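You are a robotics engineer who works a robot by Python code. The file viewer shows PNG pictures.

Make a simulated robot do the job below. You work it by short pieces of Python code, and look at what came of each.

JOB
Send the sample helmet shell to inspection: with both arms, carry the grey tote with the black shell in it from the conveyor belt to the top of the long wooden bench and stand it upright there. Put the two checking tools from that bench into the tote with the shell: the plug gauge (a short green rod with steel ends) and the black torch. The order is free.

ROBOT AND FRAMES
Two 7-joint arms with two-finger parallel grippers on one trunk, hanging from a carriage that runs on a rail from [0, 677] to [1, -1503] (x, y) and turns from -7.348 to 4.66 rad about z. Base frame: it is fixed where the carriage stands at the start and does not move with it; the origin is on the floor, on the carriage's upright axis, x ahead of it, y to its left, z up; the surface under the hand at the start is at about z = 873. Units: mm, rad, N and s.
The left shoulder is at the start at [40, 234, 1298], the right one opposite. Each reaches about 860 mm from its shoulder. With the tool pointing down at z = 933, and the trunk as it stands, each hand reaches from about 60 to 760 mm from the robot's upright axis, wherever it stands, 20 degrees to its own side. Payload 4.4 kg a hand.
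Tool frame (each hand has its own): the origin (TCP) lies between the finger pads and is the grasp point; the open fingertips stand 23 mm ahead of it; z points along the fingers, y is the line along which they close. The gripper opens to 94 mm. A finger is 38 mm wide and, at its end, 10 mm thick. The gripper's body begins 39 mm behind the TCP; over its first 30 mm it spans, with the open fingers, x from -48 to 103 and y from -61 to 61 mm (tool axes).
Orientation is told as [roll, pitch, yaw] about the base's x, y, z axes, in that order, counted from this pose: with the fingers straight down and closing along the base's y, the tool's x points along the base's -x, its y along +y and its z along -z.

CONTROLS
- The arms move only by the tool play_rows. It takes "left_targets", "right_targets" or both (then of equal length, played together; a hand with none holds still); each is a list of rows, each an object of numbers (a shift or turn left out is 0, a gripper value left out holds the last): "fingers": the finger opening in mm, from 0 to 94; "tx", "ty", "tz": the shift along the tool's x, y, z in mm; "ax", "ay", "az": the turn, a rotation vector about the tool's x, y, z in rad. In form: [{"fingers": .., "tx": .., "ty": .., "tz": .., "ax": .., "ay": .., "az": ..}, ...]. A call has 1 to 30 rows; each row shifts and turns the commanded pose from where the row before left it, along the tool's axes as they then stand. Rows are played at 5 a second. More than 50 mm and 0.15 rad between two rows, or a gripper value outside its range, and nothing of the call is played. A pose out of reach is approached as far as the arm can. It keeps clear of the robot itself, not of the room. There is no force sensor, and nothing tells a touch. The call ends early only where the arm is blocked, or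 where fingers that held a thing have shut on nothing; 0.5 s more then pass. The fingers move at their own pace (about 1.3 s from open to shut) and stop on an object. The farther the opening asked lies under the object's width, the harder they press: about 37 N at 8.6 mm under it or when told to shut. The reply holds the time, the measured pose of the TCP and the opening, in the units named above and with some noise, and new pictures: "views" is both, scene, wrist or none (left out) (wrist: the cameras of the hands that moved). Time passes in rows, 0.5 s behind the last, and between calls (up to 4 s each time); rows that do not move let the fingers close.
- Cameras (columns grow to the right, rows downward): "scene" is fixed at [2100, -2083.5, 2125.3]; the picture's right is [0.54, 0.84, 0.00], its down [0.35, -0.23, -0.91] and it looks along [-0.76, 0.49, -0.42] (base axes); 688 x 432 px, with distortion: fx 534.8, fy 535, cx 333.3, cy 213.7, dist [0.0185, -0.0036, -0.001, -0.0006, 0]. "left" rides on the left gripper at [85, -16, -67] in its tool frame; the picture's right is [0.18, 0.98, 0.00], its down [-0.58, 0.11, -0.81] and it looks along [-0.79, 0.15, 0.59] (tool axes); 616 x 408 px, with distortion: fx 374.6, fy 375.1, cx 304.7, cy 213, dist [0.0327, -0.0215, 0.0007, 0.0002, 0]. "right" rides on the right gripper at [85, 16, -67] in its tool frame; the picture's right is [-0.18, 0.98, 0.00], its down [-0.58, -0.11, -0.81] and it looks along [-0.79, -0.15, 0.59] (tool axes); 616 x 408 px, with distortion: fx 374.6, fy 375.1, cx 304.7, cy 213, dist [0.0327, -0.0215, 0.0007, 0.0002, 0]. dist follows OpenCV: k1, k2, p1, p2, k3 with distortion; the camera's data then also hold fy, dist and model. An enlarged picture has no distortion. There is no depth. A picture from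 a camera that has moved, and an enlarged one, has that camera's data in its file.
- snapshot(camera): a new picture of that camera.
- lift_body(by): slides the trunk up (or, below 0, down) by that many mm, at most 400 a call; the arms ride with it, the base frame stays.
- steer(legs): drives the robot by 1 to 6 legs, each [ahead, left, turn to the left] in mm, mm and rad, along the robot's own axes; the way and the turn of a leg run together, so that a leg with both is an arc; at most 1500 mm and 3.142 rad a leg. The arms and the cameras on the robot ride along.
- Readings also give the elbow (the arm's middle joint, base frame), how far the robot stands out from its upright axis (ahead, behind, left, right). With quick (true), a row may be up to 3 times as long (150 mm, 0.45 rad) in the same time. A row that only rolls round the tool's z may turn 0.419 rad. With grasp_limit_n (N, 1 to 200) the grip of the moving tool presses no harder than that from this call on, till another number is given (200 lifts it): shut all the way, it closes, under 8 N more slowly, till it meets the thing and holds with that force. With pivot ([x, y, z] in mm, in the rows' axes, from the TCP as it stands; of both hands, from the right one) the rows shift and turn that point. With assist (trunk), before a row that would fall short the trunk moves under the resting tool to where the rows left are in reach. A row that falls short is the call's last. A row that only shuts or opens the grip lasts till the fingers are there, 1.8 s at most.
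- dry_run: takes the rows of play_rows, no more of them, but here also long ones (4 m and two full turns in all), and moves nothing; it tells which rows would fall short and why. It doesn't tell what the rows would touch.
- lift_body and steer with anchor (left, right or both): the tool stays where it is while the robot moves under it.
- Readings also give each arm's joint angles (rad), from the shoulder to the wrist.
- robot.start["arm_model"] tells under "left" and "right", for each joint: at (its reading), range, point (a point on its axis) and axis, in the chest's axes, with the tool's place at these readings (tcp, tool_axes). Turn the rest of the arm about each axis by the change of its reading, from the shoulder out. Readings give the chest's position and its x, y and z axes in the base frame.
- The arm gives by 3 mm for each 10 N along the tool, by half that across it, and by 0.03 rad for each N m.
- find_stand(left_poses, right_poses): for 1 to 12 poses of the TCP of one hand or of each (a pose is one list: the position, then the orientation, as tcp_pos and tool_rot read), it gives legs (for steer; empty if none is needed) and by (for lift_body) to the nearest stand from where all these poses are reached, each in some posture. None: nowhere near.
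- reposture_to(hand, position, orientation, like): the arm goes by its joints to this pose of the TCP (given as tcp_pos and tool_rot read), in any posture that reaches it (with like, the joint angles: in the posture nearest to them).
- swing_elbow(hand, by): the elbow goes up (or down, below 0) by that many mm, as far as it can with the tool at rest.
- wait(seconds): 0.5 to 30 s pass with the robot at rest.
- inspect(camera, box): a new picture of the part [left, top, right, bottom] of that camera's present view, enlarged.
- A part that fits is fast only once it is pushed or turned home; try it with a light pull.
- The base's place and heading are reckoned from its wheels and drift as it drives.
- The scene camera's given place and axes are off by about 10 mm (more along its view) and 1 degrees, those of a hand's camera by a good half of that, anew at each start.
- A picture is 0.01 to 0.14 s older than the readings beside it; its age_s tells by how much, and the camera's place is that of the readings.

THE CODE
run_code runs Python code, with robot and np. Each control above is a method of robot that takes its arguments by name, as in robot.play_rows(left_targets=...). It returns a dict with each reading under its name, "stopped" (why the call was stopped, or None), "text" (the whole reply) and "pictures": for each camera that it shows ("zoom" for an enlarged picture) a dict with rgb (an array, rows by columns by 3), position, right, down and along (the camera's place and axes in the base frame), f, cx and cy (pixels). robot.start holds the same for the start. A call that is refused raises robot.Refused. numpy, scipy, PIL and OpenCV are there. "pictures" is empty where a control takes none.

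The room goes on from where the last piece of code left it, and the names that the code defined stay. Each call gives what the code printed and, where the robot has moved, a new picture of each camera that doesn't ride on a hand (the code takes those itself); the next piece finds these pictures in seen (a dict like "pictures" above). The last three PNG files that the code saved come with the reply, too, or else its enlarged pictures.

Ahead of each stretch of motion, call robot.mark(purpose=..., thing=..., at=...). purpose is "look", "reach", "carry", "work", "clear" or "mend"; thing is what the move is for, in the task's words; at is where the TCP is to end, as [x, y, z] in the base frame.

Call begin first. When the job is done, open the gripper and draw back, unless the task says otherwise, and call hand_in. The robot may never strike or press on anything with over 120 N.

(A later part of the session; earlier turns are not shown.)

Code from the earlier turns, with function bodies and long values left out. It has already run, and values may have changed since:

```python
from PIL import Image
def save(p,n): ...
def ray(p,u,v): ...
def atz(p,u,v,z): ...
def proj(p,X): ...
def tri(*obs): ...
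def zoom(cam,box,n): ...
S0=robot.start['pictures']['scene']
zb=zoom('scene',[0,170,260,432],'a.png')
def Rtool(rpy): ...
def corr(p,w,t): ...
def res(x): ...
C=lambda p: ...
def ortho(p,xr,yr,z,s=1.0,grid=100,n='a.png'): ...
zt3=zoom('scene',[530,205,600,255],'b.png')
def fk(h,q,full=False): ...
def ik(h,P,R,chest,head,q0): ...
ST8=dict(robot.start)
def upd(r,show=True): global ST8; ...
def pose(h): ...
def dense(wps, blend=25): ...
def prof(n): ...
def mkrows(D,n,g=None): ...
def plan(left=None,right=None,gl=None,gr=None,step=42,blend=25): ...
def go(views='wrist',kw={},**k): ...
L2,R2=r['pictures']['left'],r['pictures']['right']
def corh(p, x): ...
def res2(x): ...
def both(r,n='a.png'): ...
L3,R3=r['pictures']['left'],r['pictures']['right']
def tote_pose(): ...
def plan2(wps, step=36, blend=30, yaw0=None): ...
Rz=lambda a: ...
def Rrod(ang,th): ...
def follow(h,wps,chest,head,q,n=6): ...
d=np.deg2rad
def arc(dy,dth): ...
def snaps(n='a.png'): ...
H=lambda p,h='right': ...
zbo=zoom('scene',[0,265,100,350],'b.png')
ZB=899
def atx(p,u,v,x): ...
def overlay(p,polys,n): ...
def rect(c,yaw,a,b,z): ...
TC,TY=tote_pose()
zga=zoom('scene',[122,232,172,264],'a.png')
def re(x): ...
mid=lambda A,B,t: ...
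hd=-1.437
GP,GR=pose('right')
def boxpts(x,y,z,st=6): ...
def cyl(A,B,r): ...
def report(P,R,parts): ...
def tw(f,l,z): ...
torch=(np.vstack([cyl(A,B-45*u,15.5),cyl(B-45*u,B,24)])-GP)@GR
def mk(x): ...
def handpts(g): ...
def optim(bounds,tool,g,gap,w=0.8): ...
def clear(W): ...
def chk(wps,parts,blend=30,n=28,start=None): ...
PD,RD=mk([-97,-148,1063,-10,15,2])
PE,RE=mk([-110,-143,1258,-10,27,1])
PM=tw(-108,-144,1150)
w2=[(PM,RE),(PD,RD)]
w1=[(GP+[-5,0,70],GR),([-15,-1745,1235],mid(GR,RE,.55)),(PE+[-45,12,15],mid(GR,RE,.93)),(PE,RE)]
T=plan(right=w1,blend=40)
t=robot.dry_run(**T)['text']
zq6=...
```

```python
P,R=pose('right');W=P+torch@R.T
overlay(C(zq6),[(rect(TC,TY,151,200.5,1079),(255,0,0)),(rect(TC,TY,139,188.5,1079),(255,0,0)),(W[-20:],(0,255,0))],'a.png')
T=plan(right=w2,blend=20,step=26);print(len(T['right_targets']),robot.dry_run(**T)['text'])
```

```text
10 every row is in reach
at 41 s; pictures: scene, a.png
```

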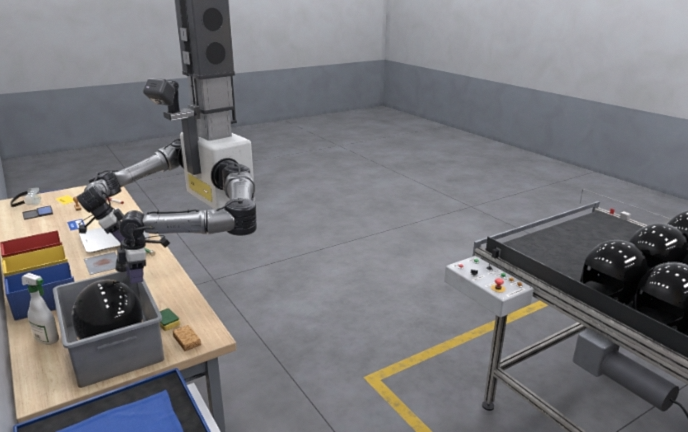

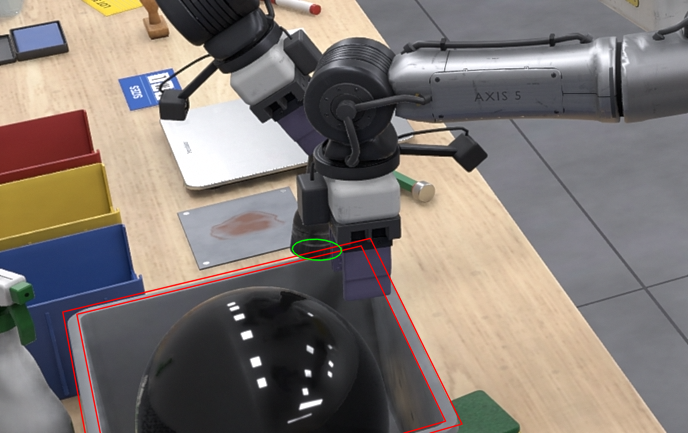

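```python
r=upd(robot.play_rows(**T,views='wrist'));R9=r['pictures']['right'];save(R9,'a.png')
zq7=zoom('scene',[50,225,190,345],'b.png')
```

```text
time: 43.1
left_tcp_pos: [498.8, -1850.3, 1257.9]
left_tool_rot: [-0.02, -0.115, -1.608]
left_finger_gap: 45.8
left_joint angles: [1.614, 1.169, -1.569, 1.67, 1.574, -1.497, 0.33]
left_elbow: [590.1, -1522.0, 1404.5]
right_tcp_pos: [178.9, -1839.0, 1061.8]
right_tool_rot: [-0.031, -0.265, 1.372]
right_finger_gap: 29.5
right_joint angles: [1.171, -0.009, -1.511, 1.227, -1.702, 1.466, 1.552]
right_elbow: [-147.8, -1789.8, 1252.7]
right joints allow a turn about the tool's z of: [1.396, -4.538]
trunk travel left (down, up): [-534.0, 236.0]
robot x, y, heading: [0.2, -1379.4, -1.444]
stands out: [600.0, 94.0, 635.0, 292.0]
chest position: [0.9, -1379.2, 1398.4]
chest axes: [[0.1333, -0.9911, -0.0002], [0.9911, 0.1333, -0.0001], [0.0001, -0.0002, 1.0]]
at 43 s; pictures: scene, a.png, b.png
```

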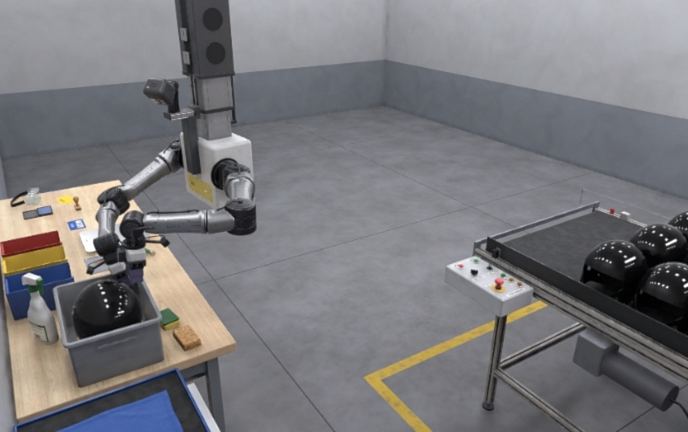

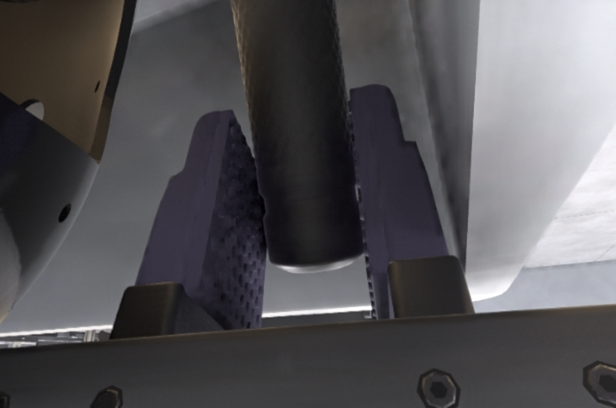

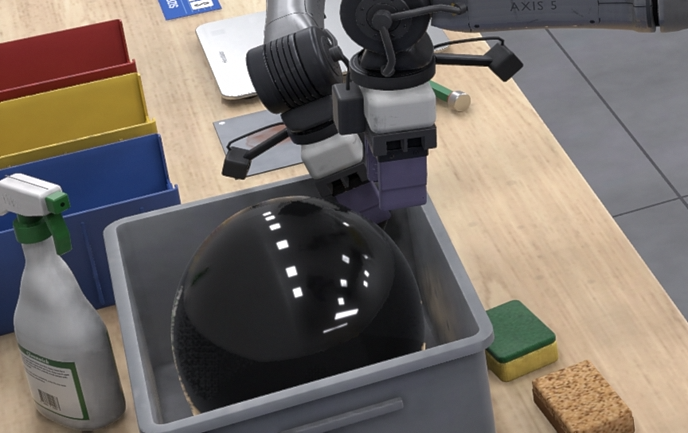

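```python
P,R=pose('right');report(P+[1,0,-4],R,dict(handpts(38),tool=torch))
t=R.T@np.array([1,0,-4.])
r=upd(robot.play_rows(right_targets=[{'tx':t[0],'ty':t[1],'tz':t[2]},{'fingers':38}],views='wrist'));R10=r['pictures']['right'];save(R10,'a.png')
P,R=pose('right');RGa=Rrod(d(19.3),d(47))
w3=[(P+[0,-12,95],R),([-130,-1760,1130],mid(R,RGa,.6)),([-378,-1686,992],RGa)]
T=plan(right=w3,blend=40)
for row in T['right_targets'][5:]: row['fingers']=58
print(len(T['right_targets']),robot.dry_run(**T)['text'])
chk(w3,handpts(38),40,24)
for o in follow('right',[(P,R)]+w3+[([-376,-1686,932],RGa)],np.array(ST8['chest position']),hd,np.array(ST8['right_joint angles'])):print(o)
```

```text
fing wall,shell,bottle,floor [ -0.   9. 219. 127.]
   body wall,shell,bottle,floor [  9.   1. 192. 185.]
   cam wall,shell,bottle,floor [  6.  39. 134. 182.]
   tool wall,shell,bottle,floor [  4.  10. 183.   5.]
time: 44.0
left_tcp_pos: [498.5, -1850.5, 1257.8]
left_tool_rot: [-0.02, -0.115, -1.608]
left_finger_gap: 45.8
left_joint angles: [1.613, 1.169, -1.569, 1.67, 1.574, -1.497, 0.33]
left_elbow: [588.4, -1518.9, 1406.1]
right_tcp_pos: [179.5, -1839.7, 1057.5]
right_tool_rot: [-0.029, -0.266, 1.373]
right_finger_gap: 38.1
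right_joint angles: [1.168, -0.016, -1.513, 1.215, -1.703, 1.463, 1.545]
right_elbow: [-144.7, -1785.3, 1252.5]
right joints allow a turn about the tool's z of: [1.396, -4.538]
trunk travel left (down, up): [-534.0, 236.0]
robot x, y, heading: [0.2, -1379.4, -1.444]
stands out: [601.0, 94.0, 634.0, 293.0]
chest position: [0.7, -1379.2, 1398.5]
chest axes: [[0.1331, -0.9911, -0.0001], [0.9911, 0.1331, -0.0003], [0.0003, -0.0001, 1.0]]
22 every row is in reach
[  179. -1840.  1058.] hand [ -0.   0. 134. 126.] tool 
[  179. -1841.  1065.] hand [ -0.   4. 133. 134.] tool 
[  179. -1843.  1088.] hand [  1.  15. 130. 156.] tool 
[  174. -1847.  1125.] hand [ 18.  30. 128. 193.] tool 
[  151. -1843.  1147.] hand [ 39.  58. 140. 215.] tool 
[  125. -1836.  1148.] hand [ 39.  81. 154. 215.] tool 
[   99. -1828.  1147.] hand [ 39. 103. 169. 213.] tool 
[   73. -1820.  1145.] hand [ 46. 126. 186. 211.] tool 
[   48. -1813.  1143.] hand [ 49. 150. 205. 209.] tool 
[   22. -1805.  1141.] hand [ 84. 175. 225. 207.] tool 
[   -4. -1797.  1139.] hand [105. 200. 246. 203.] tool 
[  -30. -1790.  1137.] hand [129. 226. 268. 200.] tool 
[  -56. -1782.  1135.] hand [153. 253. 289. 197.] tool 
[  -82. -1774.  1133.] hand [179. 280. 312. 194.] tool 
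[ -109. -1766.  1130.] hand [205. 305. 336. 190.] tool 
[ -137. -1758.  1122.] hand [233. 331. 362. 182.] tool 
[ -166. -1749.  1109.] hand [262. 357. 391. 169.] tool 
[ -197. -1740.  1092.] hand [294. 382. 422. 153.] tool 
[ -228. -1731.  1075.] hand [327. 410. 455. 136.] tool 
[ -260. -1721.  1058.] hand [355. 439. 489. 120.] tool 
[ -291. -1712.  1041.] hand [383. 470. 525. 104.] tool 
[ -322. -1703.  1023.] hand [414. 503. 561.  88.] tool 
[ -353. -1693.  1006.] hand [446. 537. 598.  72.] tool 
[ -372. -1688.   995.] hand [466. 556. 620.  63.] tool 
[ -378. -1686.   992.] hand [472. 562. 628.  59.] tool 
([1.3, 0.0, -1.43, 1.29, -1.61, 1.59, 1.6], 0.0, [-148.0, -1805.0, 1301.0])
([1.07, 1.1, -1.43, 2.3, -1.74, 1.01, 0.26], 0.0, [-519.0, -1668.0, 1307.0])
([0.65, 1.49, -1.55, 1.81, -0.79, 0.87, -2.14], 0.0, [-589.0, -1537.0, 1351.0])
([0.59, 1.36, -1.57, 1.66, -0.74, 0.83, -2.25], 0.0, [-575.0, -1557.0, 1309.0])
at 44 s; pictures: scene, a.png
```

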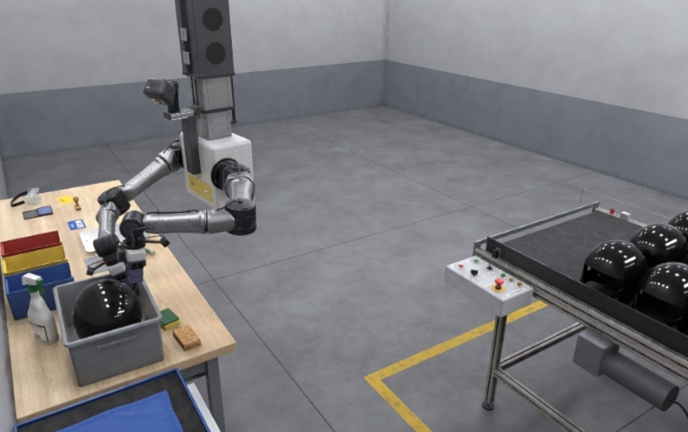

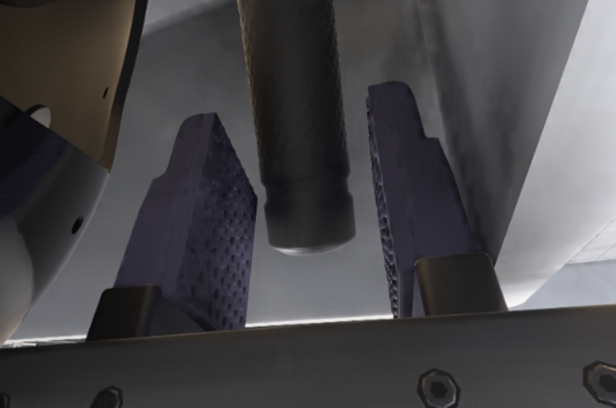

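```python
w3=[(P+[8,-12,105],R),([-130,-1760,1135],mid(R,RGa,.6)),([-378,-1686,992],RGa)]
T=plan(right=w3,blend=40)
for row in T['right_targets'][5:]: row['fingers']=58
assert 'every row' in robot.dry_run(**T)['text']
robot.mark(purpose='reach',thing='plug gauge',at=[-376,-1686,932])
r=upd(robot.play_rows(**T,views='wrist'));R11=r['pictures']['right'];save(R11,'a.png')
ortho(H(R11),(-500,-220),(-1760,-1600),ZB+15,3,20,'c.png')
zq8=zoom('scene',[50,190,200,345],'b.png')
```

```text
time: 48.9
left_tcp_pos: [498.5, -1850.3, 1258.2]
left_tool_rot: [-0.02, -0.115, -1.608]
left_finger_gap: 45.8
left_joint angles: [1.616, 1.169, -1.567, 1.672, 1.576, -1.499, 0.332]
left_elbow: [588.9, -1515.0, 1406.0]
right_tcp_pos: [-376.5, -1684.1, 991.3]
right_tool_rot: [0.009, 0.819, -2.807]
right_finger_gap: 58.3
right_joint angles: [0.574, 1.499, -1.468, 1.827, -0.794, 0.862, -2.133]
right_elbow: [-590.4, -1535.6, 1350.3]
right joints allow a turn about the tool's z of: [5.061, -0.873]
trunk travel left (down, up): [-534.0, 236.0]
robot x, y, heading: [0.2, -1379.4, -1.444]
stands out: [577.0, 94.0, 635.0, 670.0]
chest position: [1.8, -1379.6, 1396.9]
chest axes: [[0.1333, -0.9911, 0.0], [0.9911, 0.1333, -0.0001], [0.0001, 0.0, 1.0]]
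at 49 s; pictures: scene, a.png, c.png, b.png
```

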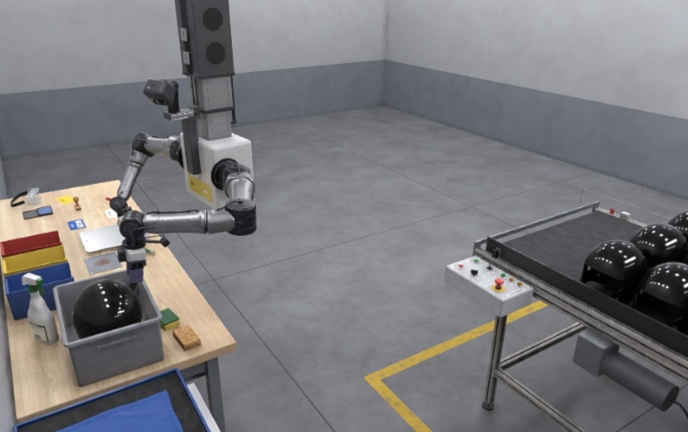

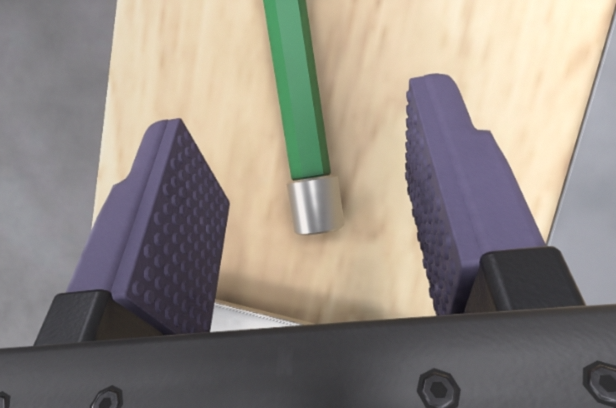

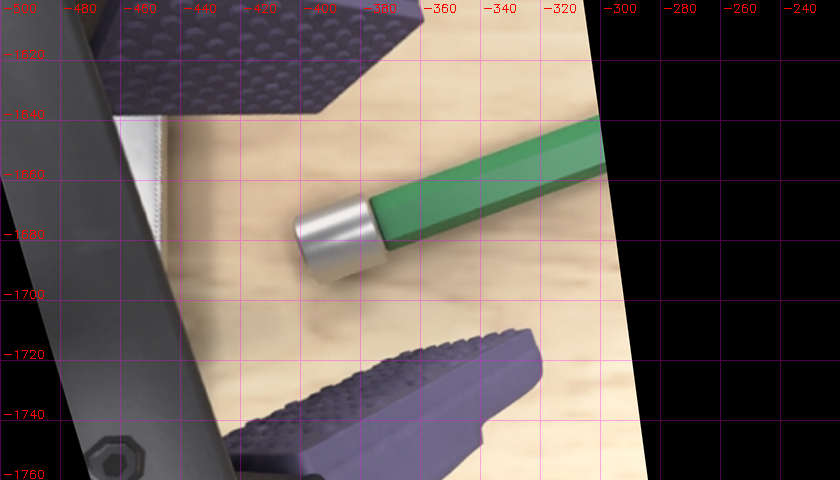

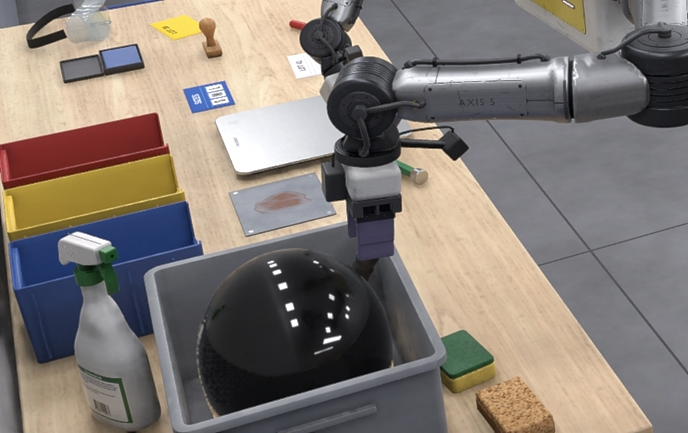

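```python
zgh=zoom('right',[250,140,390,260],'a.png')
print('inner face',tri((C(zga),255,207),(H(R11),313,178)))
print('outer face',tri((C(zga),220,192),(H(R11),320,231)))
for z in (911,913,915):print(z,atz(H(R11),289,200,z).round(1),atz(H(R11),342,196,z).round(1),np.linalg.norm(atz(H(R11),289,200,z)-atz(H(R11),342,196,z)).round(1))
X=atz(C(zga),428,287,912);print(X,np.dot(X-C(zga)['position'],C(zga)['along'])/zga['f'])
for z in (915,920,925,930):print('scale',z,atz(H(R11),250,314,z).round(1),atz(C(zga),200,122,z).round(1))
```

```text
inner face (array([ -375. , -1677.6,   908.5]), [np.float64(2.1), np.float64(2.1)])
outer face (array([ -400.6, -1685.1,   905. ]), [np.float64(1.4), np.float64(1.4)])
911 [ -387.4 -1666.2   911. ] [ -380.3 -1691.1   911. ] 25.9
913 [ -387.2 -1666.5   913. ] [ -380.1 -1691.1   913. ] 25.6
915 [ -386.9 -1666.9   915. ] [ -380.  -1691.2   915. ] 25.3
[ -273.391 -1643.745   912.   ] 0.3511291105579602
scale 915 [ -447.5 -1658.    915. ] [ -441.3 -1683.    915. ]
scale 920 [ -445.1 -1659.1   920. ] [ -430.7 -1684.6   920. ]
scale 925 [ -442.8 -1660.2   925. ] [ -420.1 -1686.3   925. ]
scale 930 [ -440.4 -1661.2   930. ] [ -409.5 -1688.    930. ]
at 49 s; pictures: a.png
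```

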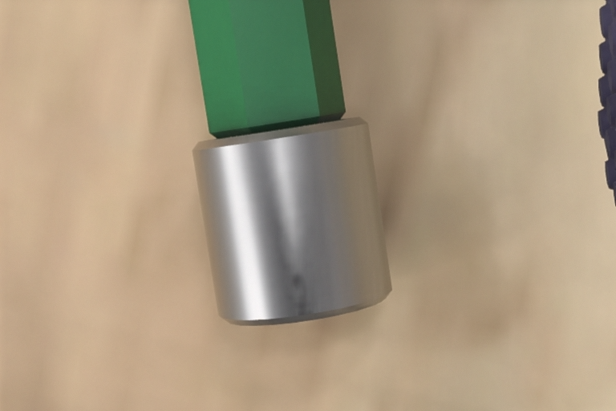

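```python
P,R=pose('right')
T=plan(right=[([-388.5,-1680.7,931],R)],step=24);T['right_targets'].append({'fingers':0})
r=upd(robot.play_rows(**T,views='wrist'));R12=r['pictures']['right'];save(R12,'a.png')
GP2,GR2=pose('right')
A=np.array([-397,-1683.5,912.5]);u=np.array([np.cos(d(19.6)),np.sin(d(19.6)),0]);B=A+129*u
gauge=(np.vstack([cyl(A,A+24*u,13),cyl(A+24*u,B-15*u,10),cyl(B-15*u,B,13)])-GP2)@GR2
print((A-GP2)@GR2,(B-GP2)@GR2)
for fb,yb in(((50,120),(150,215)),((50,120),(215,290)),((0,90),(-20,30))):
    x=optim([fb,(-170,-110),(1040,1090),yb,(0,35),(-15,15)],gauge,33,10,w=0.35);P_,R_=mk(x);print(x.round(1),P_.round());report(P_,R_,dict(handpts(33),tool=gauge))
```

```text
time: 51.2
left_tcp_pos: [498.5, -1850.4, 1258.2]
left_tool_rot: [-0.02, -0.115, -1.608]
left_finger_gap: 45.8
left_joint angles: [1.616, 1.168, -1.567, 1.672, 1.576, -1.501, 0.332]
left_elbow: [588.9, -1515.0, 1406.0]
right_tcp_pos: [-386.7, -1678.3, 932.2]
right_tool_rot: [0.008, 0.819, -2.807]
right_finger_gap: 23.5
right_joint angles: [0.586, 1.388, -1.588, 1.658, -0.714, 0.833, -2.286]
right_elbow: [-579.5, -1551.0, 1312.9]
right joints allow a turn about the tool's z of: [5.585, -0.698]
trunk travel left (down, up): [-534.0, 236.0]
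robot x, y, heading: [0.2, -1379.4, -1.444]
stands out: [577.0, 94.0, 635.0, 660.0]
chest position: [1.8, -1379.6, 1396.5]
chest axes: [[0.1333, -0.9911, 0.0], [0.9911, 0.1333, 0.0], [0.0, 0.0, 1.0]]
[-22.201   1.488   5.112] [65.898 -0.232 99.329]
[  97.2 -145.3 1058.5  185.6   12.9   -5.6] [  180. -2034.  1058.]
   fing wall,shell,bottle,floor [  7.  13.  34. 126.]
   body wall,shell,bottle,floor [  7.   7.  22. 183.]
   cam wall,shell,bottle,floor [ 27.   7. 144. 188.]
   tool wall,shell,bottle,floor [ 8.  9. 24. 38.]
[  89.2 -139.9 1064.5  224.7   17.2   -1.7] [  186. -2027.  1065.]
   fing wall,shell,bottle,floor [ 10.  10.  29. 133.]
   body wall,shell,bottle,floor [ 14.  10.  25. 190.]
   cam wall,shell,bottle,floor [ 10.  54. 138. 186.]
   tool wall,shell,bottle,floor [12. 24. 39. 42.]
[  60.6 -153.8 1040.1  -19.8    5.9    0.3] [  173. -1998.  1040.]
   fing wall,shell,bottle,floor [ -3.  -3.  62. 112.]
   body wall,shell,bottle,floor [ -3.  -1.  41. 173.]
   cam wall,shell,bottle,floor [  7. 107.  12. 183.]
   tool wall,shell,bottle,floor [ 1.  3. 36. 24.]
at 51 s; pictures: scene, a.png
```

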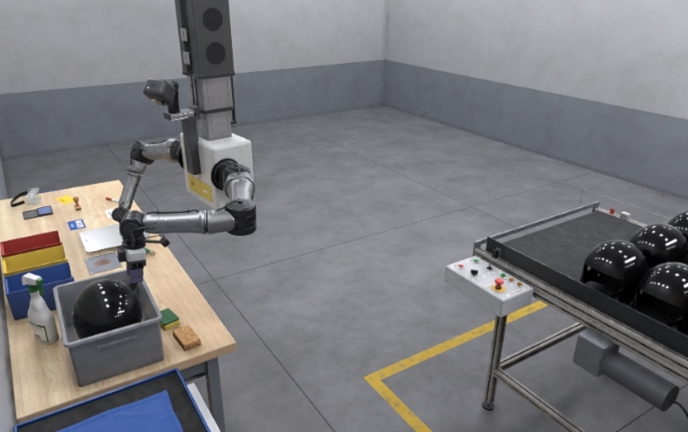

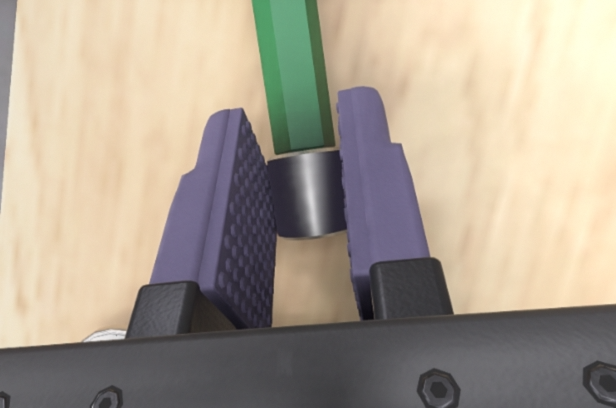

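```python
x=optim([(50,120),(-170,-110),(1040,1090),(160,230),(0,35),(-15,15)],gauge,33,32,w=1.5);PD2,RD2=mk(x);print(x.round(1),PD2.round());report(PD2,RD2,dict(handpts(33),tool=gauge))
PE2=PD2+[0,-8,170]
w4=[(GP2+[0,0,70],GR2),([-80,-1860,1200],mid(GR2,RD2,.6)),(PE2+[-70,25,15],mid(GR2,RD2,.95)),(PE2,RD2)]
chk(w4,dict(handpts(24),tool=gauge),40,16)
w5=[(PD2+[0,-10,80],RD2),(PD2,RD2)];print();chk(w5,dict(handpts(24),tool=gauge),20,10,(PE2,RD2))
T=plan(right=w4,blend=40);print(len(T['right_targets']),robot.dry_run(**T)['text'])
```

```text
[  90.7 -142.1 1053.4  223.7   13.7   -1.6] [  184. -2028.  1053.]
   fing wall,shell,bottle,floor [  6.  10.  28. 123.]
   body wall,shell,bottle,floor [  5.   5.  20. 181.]
   cam wall,shell,bottle,floor [  5.  51. 137. 181.]
   tool wall,shell,bottle,floor [ 5. 25. 37. 32.]
[ -387. -1678.   932.] hand [481. 572. 640.  -1.] tool [408. 518. 617.  -3.]
[ -386. -1679.   944.] hand [480. 572. 639.  11.] tool [407. 518. 616.   8.]
[ -381. -1682.   979.] hand [474. 568. 634.  46.] tool [401. 513. 612.  42.]
[ -349. -1700.  1024.] hand [443. 536. 599.  90.] tool [373. 485. 588.  82.]
[ -307. -1725.  1054.] hand [401. 489. 549. 118.] tool [337. 449. 556. 104.]
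[ -265. -1751.  1081.] hand [358. 445. 499. 144.] tool [303. 414. 523. 123.]
[ -222. -1776.  1108.] hand [317. 403. 446. 171.] tool [271. 379. 475. 141.]
[ -180. -1801.  1136.] hand [279. 363. 394. 198.] tool [239. 345. 424. 159.]
[ -137. -1826.  1163.] hand [246. 322. 347. 226.] tool [210. 312. 373. 178.]
[  -95. -1852.  1188.] hand [214. 284. 305. 253.] tool [182. 277. 322. 194.]
[  -50. -1884.  1205.] hand [183. 245. 261. 272.] tool [152. 238. 267. 203.]
[   -4. -1919.  1215.] hand [155. 207. 214. 284.] tool [120. 196. 211. 207.]
[   42. -1955.  1224.] hand [138. 175. 162. 293.] tool [ 88. 156. 156. 210.]
[   89. -1990.  1232.] hand [129. 151. 112. 300.] tool [ 38. 119. 107. 214.]
[  140. -2019.  1231.] hand [124. 125.  63. 300.] tool [ 34.  83.  67. 210.]
[  173. -2032.  1226.] hand [119. 106.  43. 295.] tool [ 31.  61.  48. 204.]
[  184. -2036.  1223.] hand [119. 100.  38. 293.] tool [ 33.  54.  44. 202.]

[  184. -2036.  1223.] hand [119. 100.  38. 293.] tool [ 33.  54.  44. 202.]
[  184. -2036.  1219.] hand [115.  96.  34. 288.] tool [ 29.  52.  42. 198.]
[  184. -2036.  1205.] hand [101.  87.  26. 275.] tool [ 18.  46.  36. 184.]
[  184. -2037.  1183.] hand [ 80.  71.  22. 253.] tool [  8.  39.  29. 162.]
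[  184. -2037.  1161.] hand [ 58.  57.  22. 230.] tool [  8.  35.  28. 139.]
[  184. -2037.  1138.] hand [ 38.  45.  17. 208.] tool [  7.  33.  28. 117.]
[  184. -2035.  1116.] hand [ 20.  34.  13. 185.] tool [ 7. 32. 30. 94.]
[  184. -2033.  1094.] hand [ 10.  25.  15. 163.] tool [ 6. 31. 32. 72.]
[  184. -2030.  1071.] hand [ 12.  16.  18. 141.] tool [ 6. 29. 35. 50.]
[  184. -2029.  1058.] hand [  9.   8.  20. 127.] tool [ 6. 26. 37. 36.]
[  184. -2028.  1053.] hand [  5.   5.  20. 123.] tool [ 5. 25. 37. 32.]
22 every row is in reach
at 51 s; pictures: scene
```

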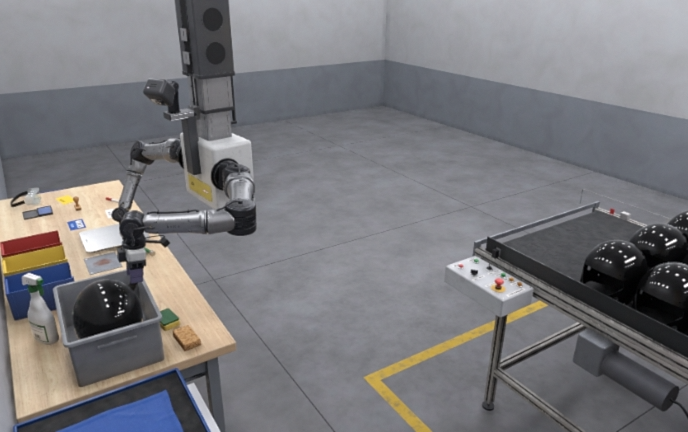

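```python
PE2=PD2+[7,0,170]
w4=[(GP2+[0,0,70],GR2),([-80,-1860,1200],mid(GR2,RD2,.6)),(PE2+[-70,25,15],mid(GR2,RD2,.95)),(PE2,RD2)]
T=plan(right=w4,blend=40);assert 'every row' in robot.dry_run(**T)['text']
robot.mark(purpose='carry',thing='plug gauge',at=PD2.round().tolist())
r=upd(robot.play_rows(**T,views='wrist'));R13=r['pictures']['right'];save(R13,'a.png')
zq9=zoom('scene',[5,195,165,335],'b.png')
P,R=pose('right');W=P+gauge@R.T
overlay(C(zq9),[(rect(TC,TY,151,200.5,1079),(255,0,0)),(W[-20:],(0,255,0))],'b.png')
```

```text
time: 56.0
left_tcp_pos: [498.5, -1850.2, 1258.2]
left_tool_rot: [-0.02, -0.115, -1.608]
left_finger_gap: 45.8
left_joint angles: [1.616, 1.168, -1.567, 1.672, 1.576, -1.501, 0.332]
left_elbow: [591.3, -1516.5, 1403.1]
right_tcp_pos: [192.6, -2027.1, 1223.0]
right_tool_rot: [0.032, -0.236, -0.834]
right_finger_gap: 23.4
right_joint angles: [1.503, -0.143, -1.457, 0.731, -1.74, 1.367, -2.878]
right_elbow: [-94.2, -1801.9, 1372.8]
right joints allow a turn about the tool's z of: [5.934, 0.0]
trunk travel left (down, up): [-534.0, 236.0]
robot x, y, heading: [0.2, -1379.4, -1.444]
stands out: [710.0, 94.0, 635.0, 299.0]
chest position: [1.9, -1379.5, 1396.5]
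chest axes: [[0.1332, -0.9911, -0.0001], [0.9911, 0.1332, 0.0001], [-0.0001, -0.0001, 1.0]]
at 56 s; pictures: scene, a.png, b.png
```

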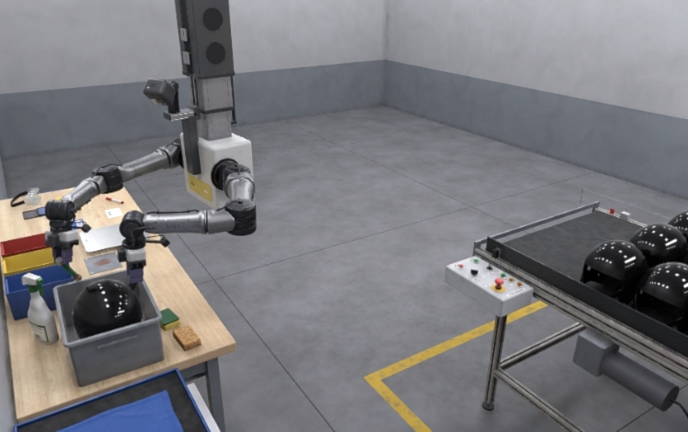

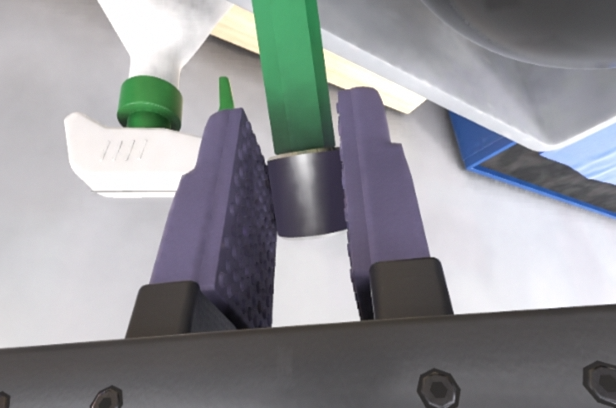

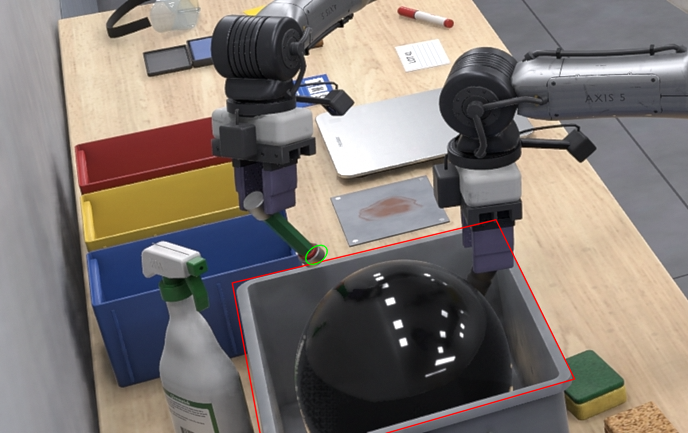

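```python
col,e=tri((H(R13),150,101),(C(zbo),256,121));print('collar',col,e)
tip,e=tri((H(R13),224,77),(C(zbo),302,155));print('trigger',tip,e)
T=plan(right=[(PD2+[6,0,80],RD2),(PD2+[1,0,0],RD2)],blend=20,step=24);t=robot.dry_run(**T)['text'];print(t)
if 'every row' in t and tip[1]<-2105:
    r=upd(robot.play_rows(**T,views='wrist'));R14=r['pictures']['right'];save(R14,'a.png')
    zq10=zoom('scene',[10,225,150,345],'b.png')
    P,R=pose('right');report(P,R,dict(handpts(33),tool=gauge))
```

```text
collar [  166.8 -2143.8  1110. ] [np.float64(0.4), np.float64(0.4)]
trigger [  203.3 -2121.3  1094.9] [np.float64(0.5), np.float64(0.5)]
right hand would fall short: row 10 (row 10: joint 7 at its end (1 is at the shoulder); short by 5.0 mm and 0.0 rad; another posture of the arm reaches the last pose; with assist the robot looks for a place from which the rows are in reach)
at 56 s; pictures: scene
```

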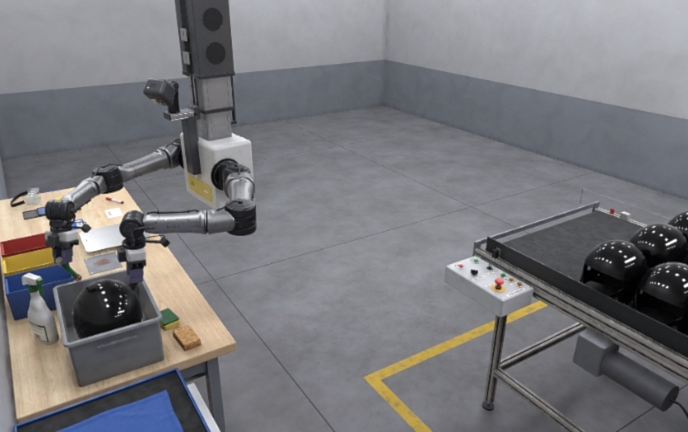

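```python
x=optim([(50,120),(-170,-110),(1040,1090),(170,200),(0,35),(-15,15)],gauge,32,32,w=1.5);PD2,RD2=mk(x);print(x.round(1),PD2.round());report(PD2,RD2,dict(handpts(32),tool=gauge))
w5=[(PD2+[2,2,75],RD2),(PD2,RD2)];chk(w5,dict(handpts(24),tool=gauge),20,10)
T=plan(right=w5,blend=20,step=28);t=robot.dry_run(**T)['text'];print(len(T['right_targets']),t)
```

```text
[  99.6 -148.8 1053.   186.9   12.9   -2.1] [  177. -2037.  1053.]
   fing wall,shell,bottle,floor [  5.  16.  33. 122.]
   body wall,shell,bottle,floor [  5.   5.  20. 181.]
   cam wall,shell,bottle,floor [ 23.   5. 142. 182.]
   tool wall,shell,bottle,floor [ 5. 19. 22. 32.]
[  193. -2027.  1223.] hand [120.  92.  44. 292.] tool [ 38.  43.  52. 202.]
[  192. -2027.  1220.] hand [117.  89.  41. 289.] tool [ 35.  41.  50. 198.]
[  191. -2028.  1210.] hand [107.  82.  35. 280.] tool [ 28.  36.  45. 189.]
[  188. -2029.  1194.] hand [ 91.  71.  31. 263.] tool [ 20.  28.  36. 173.]
[  186. -2031.  1178.] hand [ 75.  61.  31. 247.] tool [ 21.  21.  30. 156.]
[  184. -2032.  1161.] hand [ 59.  52.  32. 231.] tool [ 22.  16.  28. 140.]
[  181. -2033.  1145.] hand [ 43.  45.  33. 214.] tool [ 24.  12.  26. 124.]
[  179. -2035.  1118.] hand [ 22.  35.  22. 188.] tool [23. 14. 24. 97.]
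[  177. -2036.  1082.] hand [ 12.  20.  21. 152.] tool [ 6. 18. 22. 61.]
[  177. -2036.  1060.] hand [ 10.   8.  20. 130.] tool [ 5. 19. 22. 39.]
[  177. -2037.  1053.] hand [  5.   5.  20. 123.] tool [ 5. 19. 22. 32.]
13 every row is in reach
at 56 s; pictures: scene
```

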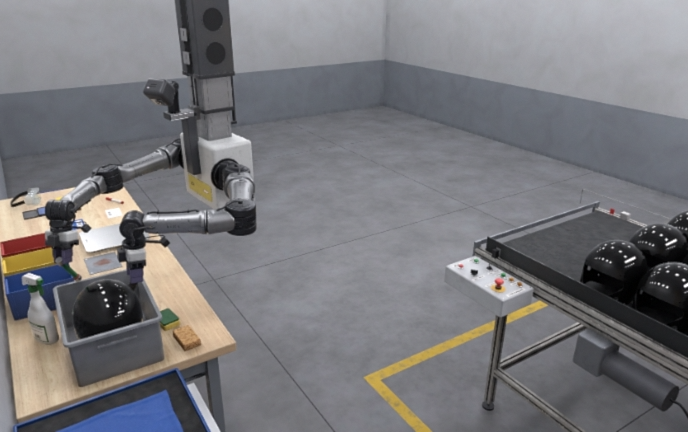

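```python
robot.mark(purpose='carry',thing='plug gauge',at=PD2.round().tolist())
r=upd(robot.play_rows(**T,views='wrist'));R14=r['pictures']['right'];save(R14,'a.png')
zq10=zoom('scene',[10,235,140,345],'b.png')
P,R=pose('right');report(P,R,dict(handpts(32),tool=gauge))
```

```text
time: 59.0
left_tcp_pos: [498.5, -1849.9, 1258.0]
left_tool_rot: [-0.02, -0.113, -1.608]
left_finger_gap: 45.8
left_joint angles: [1.616, 1.168, -1.567, 1.672, 1.576, -1.501, 0.332]
left_elbow: [591.3, -1516.5, 1403.1]
right_tcp_pos: [175.0, -2038.1, 1051.8]
right_tool_rot: [0.034, -0.227, -1.469]
right_finger_gap: 23.4
right_joint angles: [1.269, -0.349, -1.569, 0.248, -1.868, 1.122, -2.454]
right_elbow: [-27.0, -1752.2, 1294.6]
right joints allow a turn about the tool's z of: [2.793, 0.0]
trunk travel left (down, up): [-534.0, 236.0]
robot x, y, heading: [0.2, -1379.4, -1.444]
stands out: [713.0, 94.0, 635.0, 308.0]
chest position: [1.9, -1379.2, 1396.5]
chest axes: [[0.1332, -0.9911, -0.0004], [0.9911, 0.1332, 0.0001], [-0.0001, -0.0005, 1.0]]
   fing wall,shell,bottle,floor [  3.  18.  32. 121.]
   body wall,shell,bottle,floor [  4.   6.  19. 180.]
   cam wall,shell,bottle,floor [ 21.   6. 141. 181.]
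   tool wall,shell,bottle,floor [ 4. 21. 20. 31.]
at 59 s; pictures: scene, a.png, b.png
```

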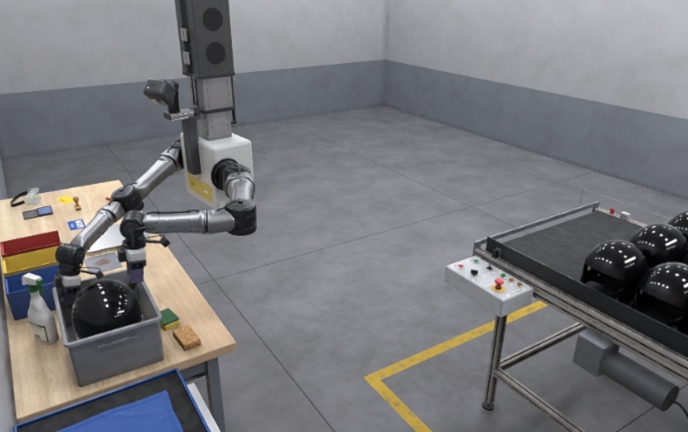

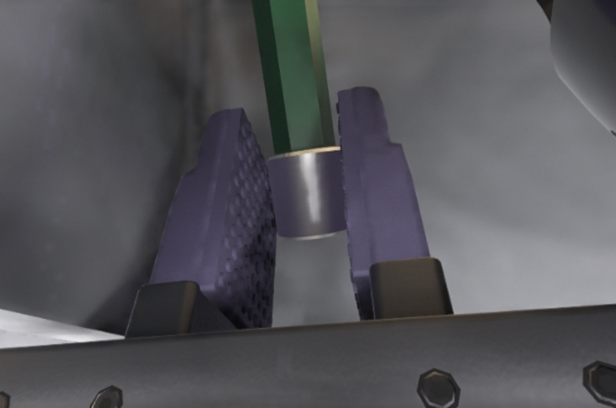

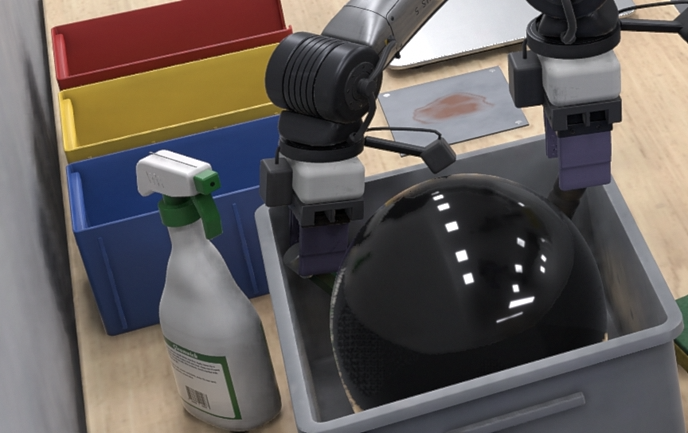

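```python
RF=Rtool([0,0.3,-1.57])
w6=[(P+[3,6,110],R),([160,-1800,1290],RF)]
T=plan(right=w6,blend=40);T['right_targets'].insert(0,{'fingers':32})
t=robot.dry_run(**T)['text'];print(t);chk(w6,handpts(32),40,12)
if 'every row' in t:
    robot.mark(purpose='clear',thing='plug gauge',at=[160,-1800,1290])
    r=upd(robot.play_rows(**T,views='wrist'));R15=r['pictures']['right'];save(R15,'a.png')
    zf=zoom('right',[170,0,470,260],'c.png')
    zq11=zoom('scene',[0,170,260,432],'b.png')
```

```text
every row is in reach
[  175. -2038.  1052.] hand [  3.   6.  19. 121.] tool 
[  175. -2038.  1059.] hand [  4.   9.  19. 129.] tool 
[  176. -2036.  1082.] hand [  6.  21.  21. 152.] tool 
[  177. -2032.  1120.] hand [ 18.  32.  25. 189.] tool 
[  176. -2018.  1155.] hand [ 50.  43.  52. 225.] tool 
[  175. -1991.  1182.] hand [ 77.  53.  80. 253.] tool 
[  172. -1959.  1202.] hand [ 98.  66. 114. 274.] tool 
[  170. -1926.  1220.] hand [118.  82. 150. 293.] tool 
[  167. -1893.  1239.] hand [135. 100. 183. 311.] tool 
[  165. -1860.  1257.] hand [152. 123. 216. 328.] tool 
[  162. -1827.  1275.] hand [169. 150. 249. 345.] tool 
[  161. -1807.  1286.] hand [180. 167. 268. 356.] tool 
[  160. -1800.  1290.] hand [183. 173. 275. 359.] tool 
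time: 62.5
left_tcp_pos: [498.5, -1850.3, 1258.2]
left_tool_rot: [-0.02, -0.115, -1.608]
left_finger_gap: 45.8
left_joint angles: [1.614, 1.169, -1.567, 1.672, 1.574, -1.499, 0.332]
left_elbow: [587.9, -1516.9, 1403.2]
right_tcp_pos: [160.5, -1803.2, 1292.6]
right_tool_rot: [0.001, 0.297, -1.568]
right_finger_gap: 32.2
right_joint angles: [1.522, 0.031, -1.365, 1.484, -1.335, 1.761, -1.51]
right_elbow: [-158.5, -1818.4, 1386.3]
right joints allow a turn about the tool's z of: [5.236, -1.396]
trunk travel left (down, up): [-534.0, 236.0]
robot x, y, heading: [0.2, -1379.4, -1.444]
stands out: [577.0, 94.0, 635.0, 297.0]
chest position: [1.9, -1379.6, 1397.4]
chest axes: [[0.1333, -0.9911, 0.0], [0.9911, 0.1333, 0.0], [0.0, 0.0, 1.0]]
at 63 s; pictures: scene, a.png, c.png, b.png
```

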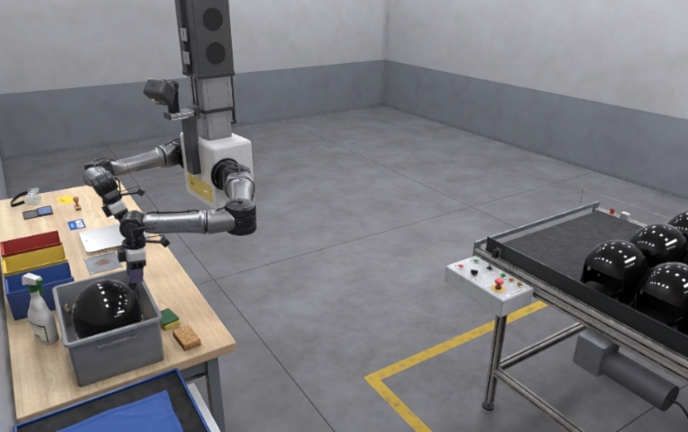

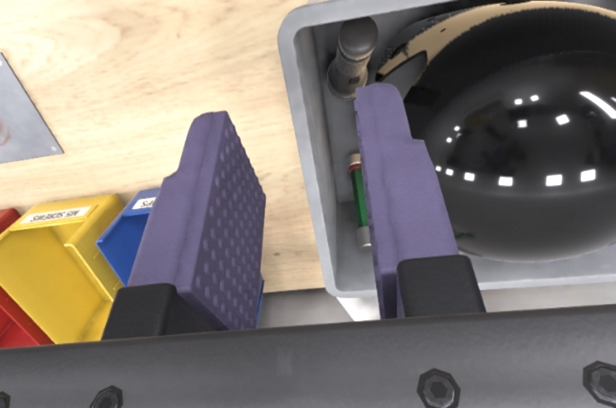

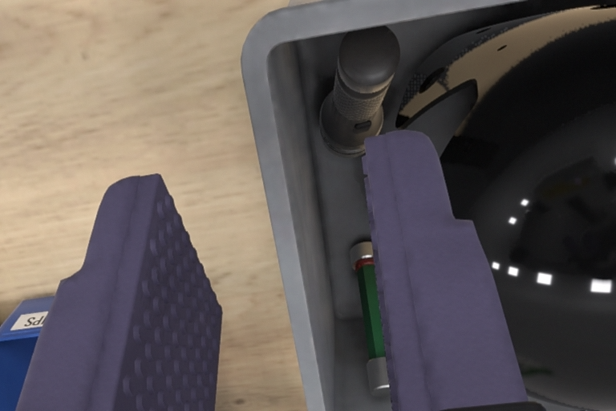

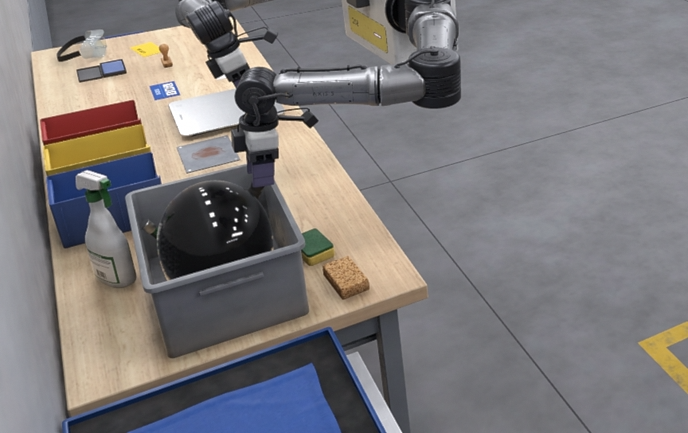

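```python
S1=robot.snapshot(camera='scene')['pictures']['scene']
df=lambda a,b:np.clip(3*np.abs(a['rgb'].astype(int)-b['rgb'].astype(int)),0,255).astype('uint8')
Image.fromarray(np.hstack([df(S0,S1),df(zb,zq11)])).save('a.png')
zf2=zoom('right',[170,0,470,260],'c.png');print('change in tote',np.abs(zf2['rgb'].astype(int)-zf['rgb']).mean())
zoom('scene',[20,260,200,400],'b.png');
```

```text
Traceback (most recent call last):
  File "code55", line 4, in <module>
    Image.fromarray(np.hstack([df(S0,S1),df(zb,zq11)])).save('a.png')
                    ~~~~~~~~~^^^^^^^^^^^^^^^^^^^^^^^^^
ValueError: all the input array dimensions except for the concatenation axis must match exactly, but along dimension 0, the array at index 0 has size 432 and the array at index 1 has size 433
at 63 s; pictures: none, as the robot has not moved
```

```python
Image.fromarray(np.hstack([df(S0,S1),df(zb,zq11)[:432]])).save('a.png')
zf2=zoom('right',[170,0,470,260],'c.png')
zoom('scene',[20,260,200,400],'b.png');
```

```text
at 63 s; pictures: a.png, c.png, b.png
```

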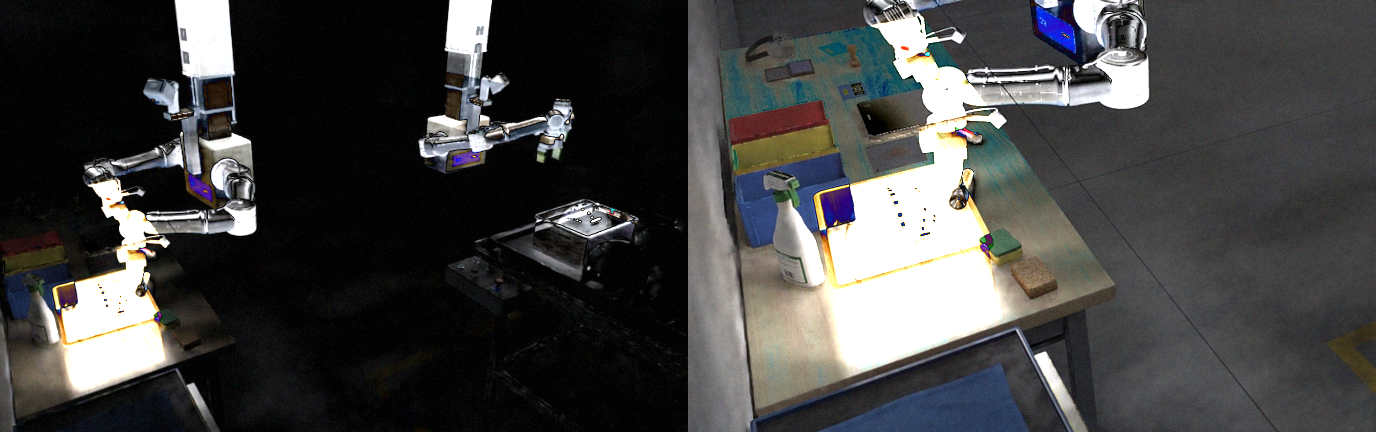

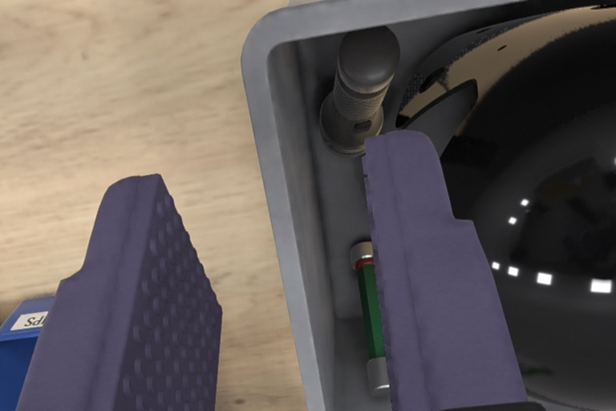

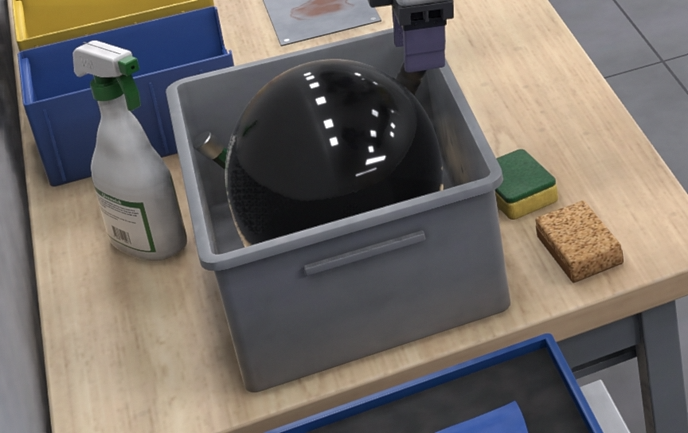

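Request:
hand_in()

```text
Handed in.
```

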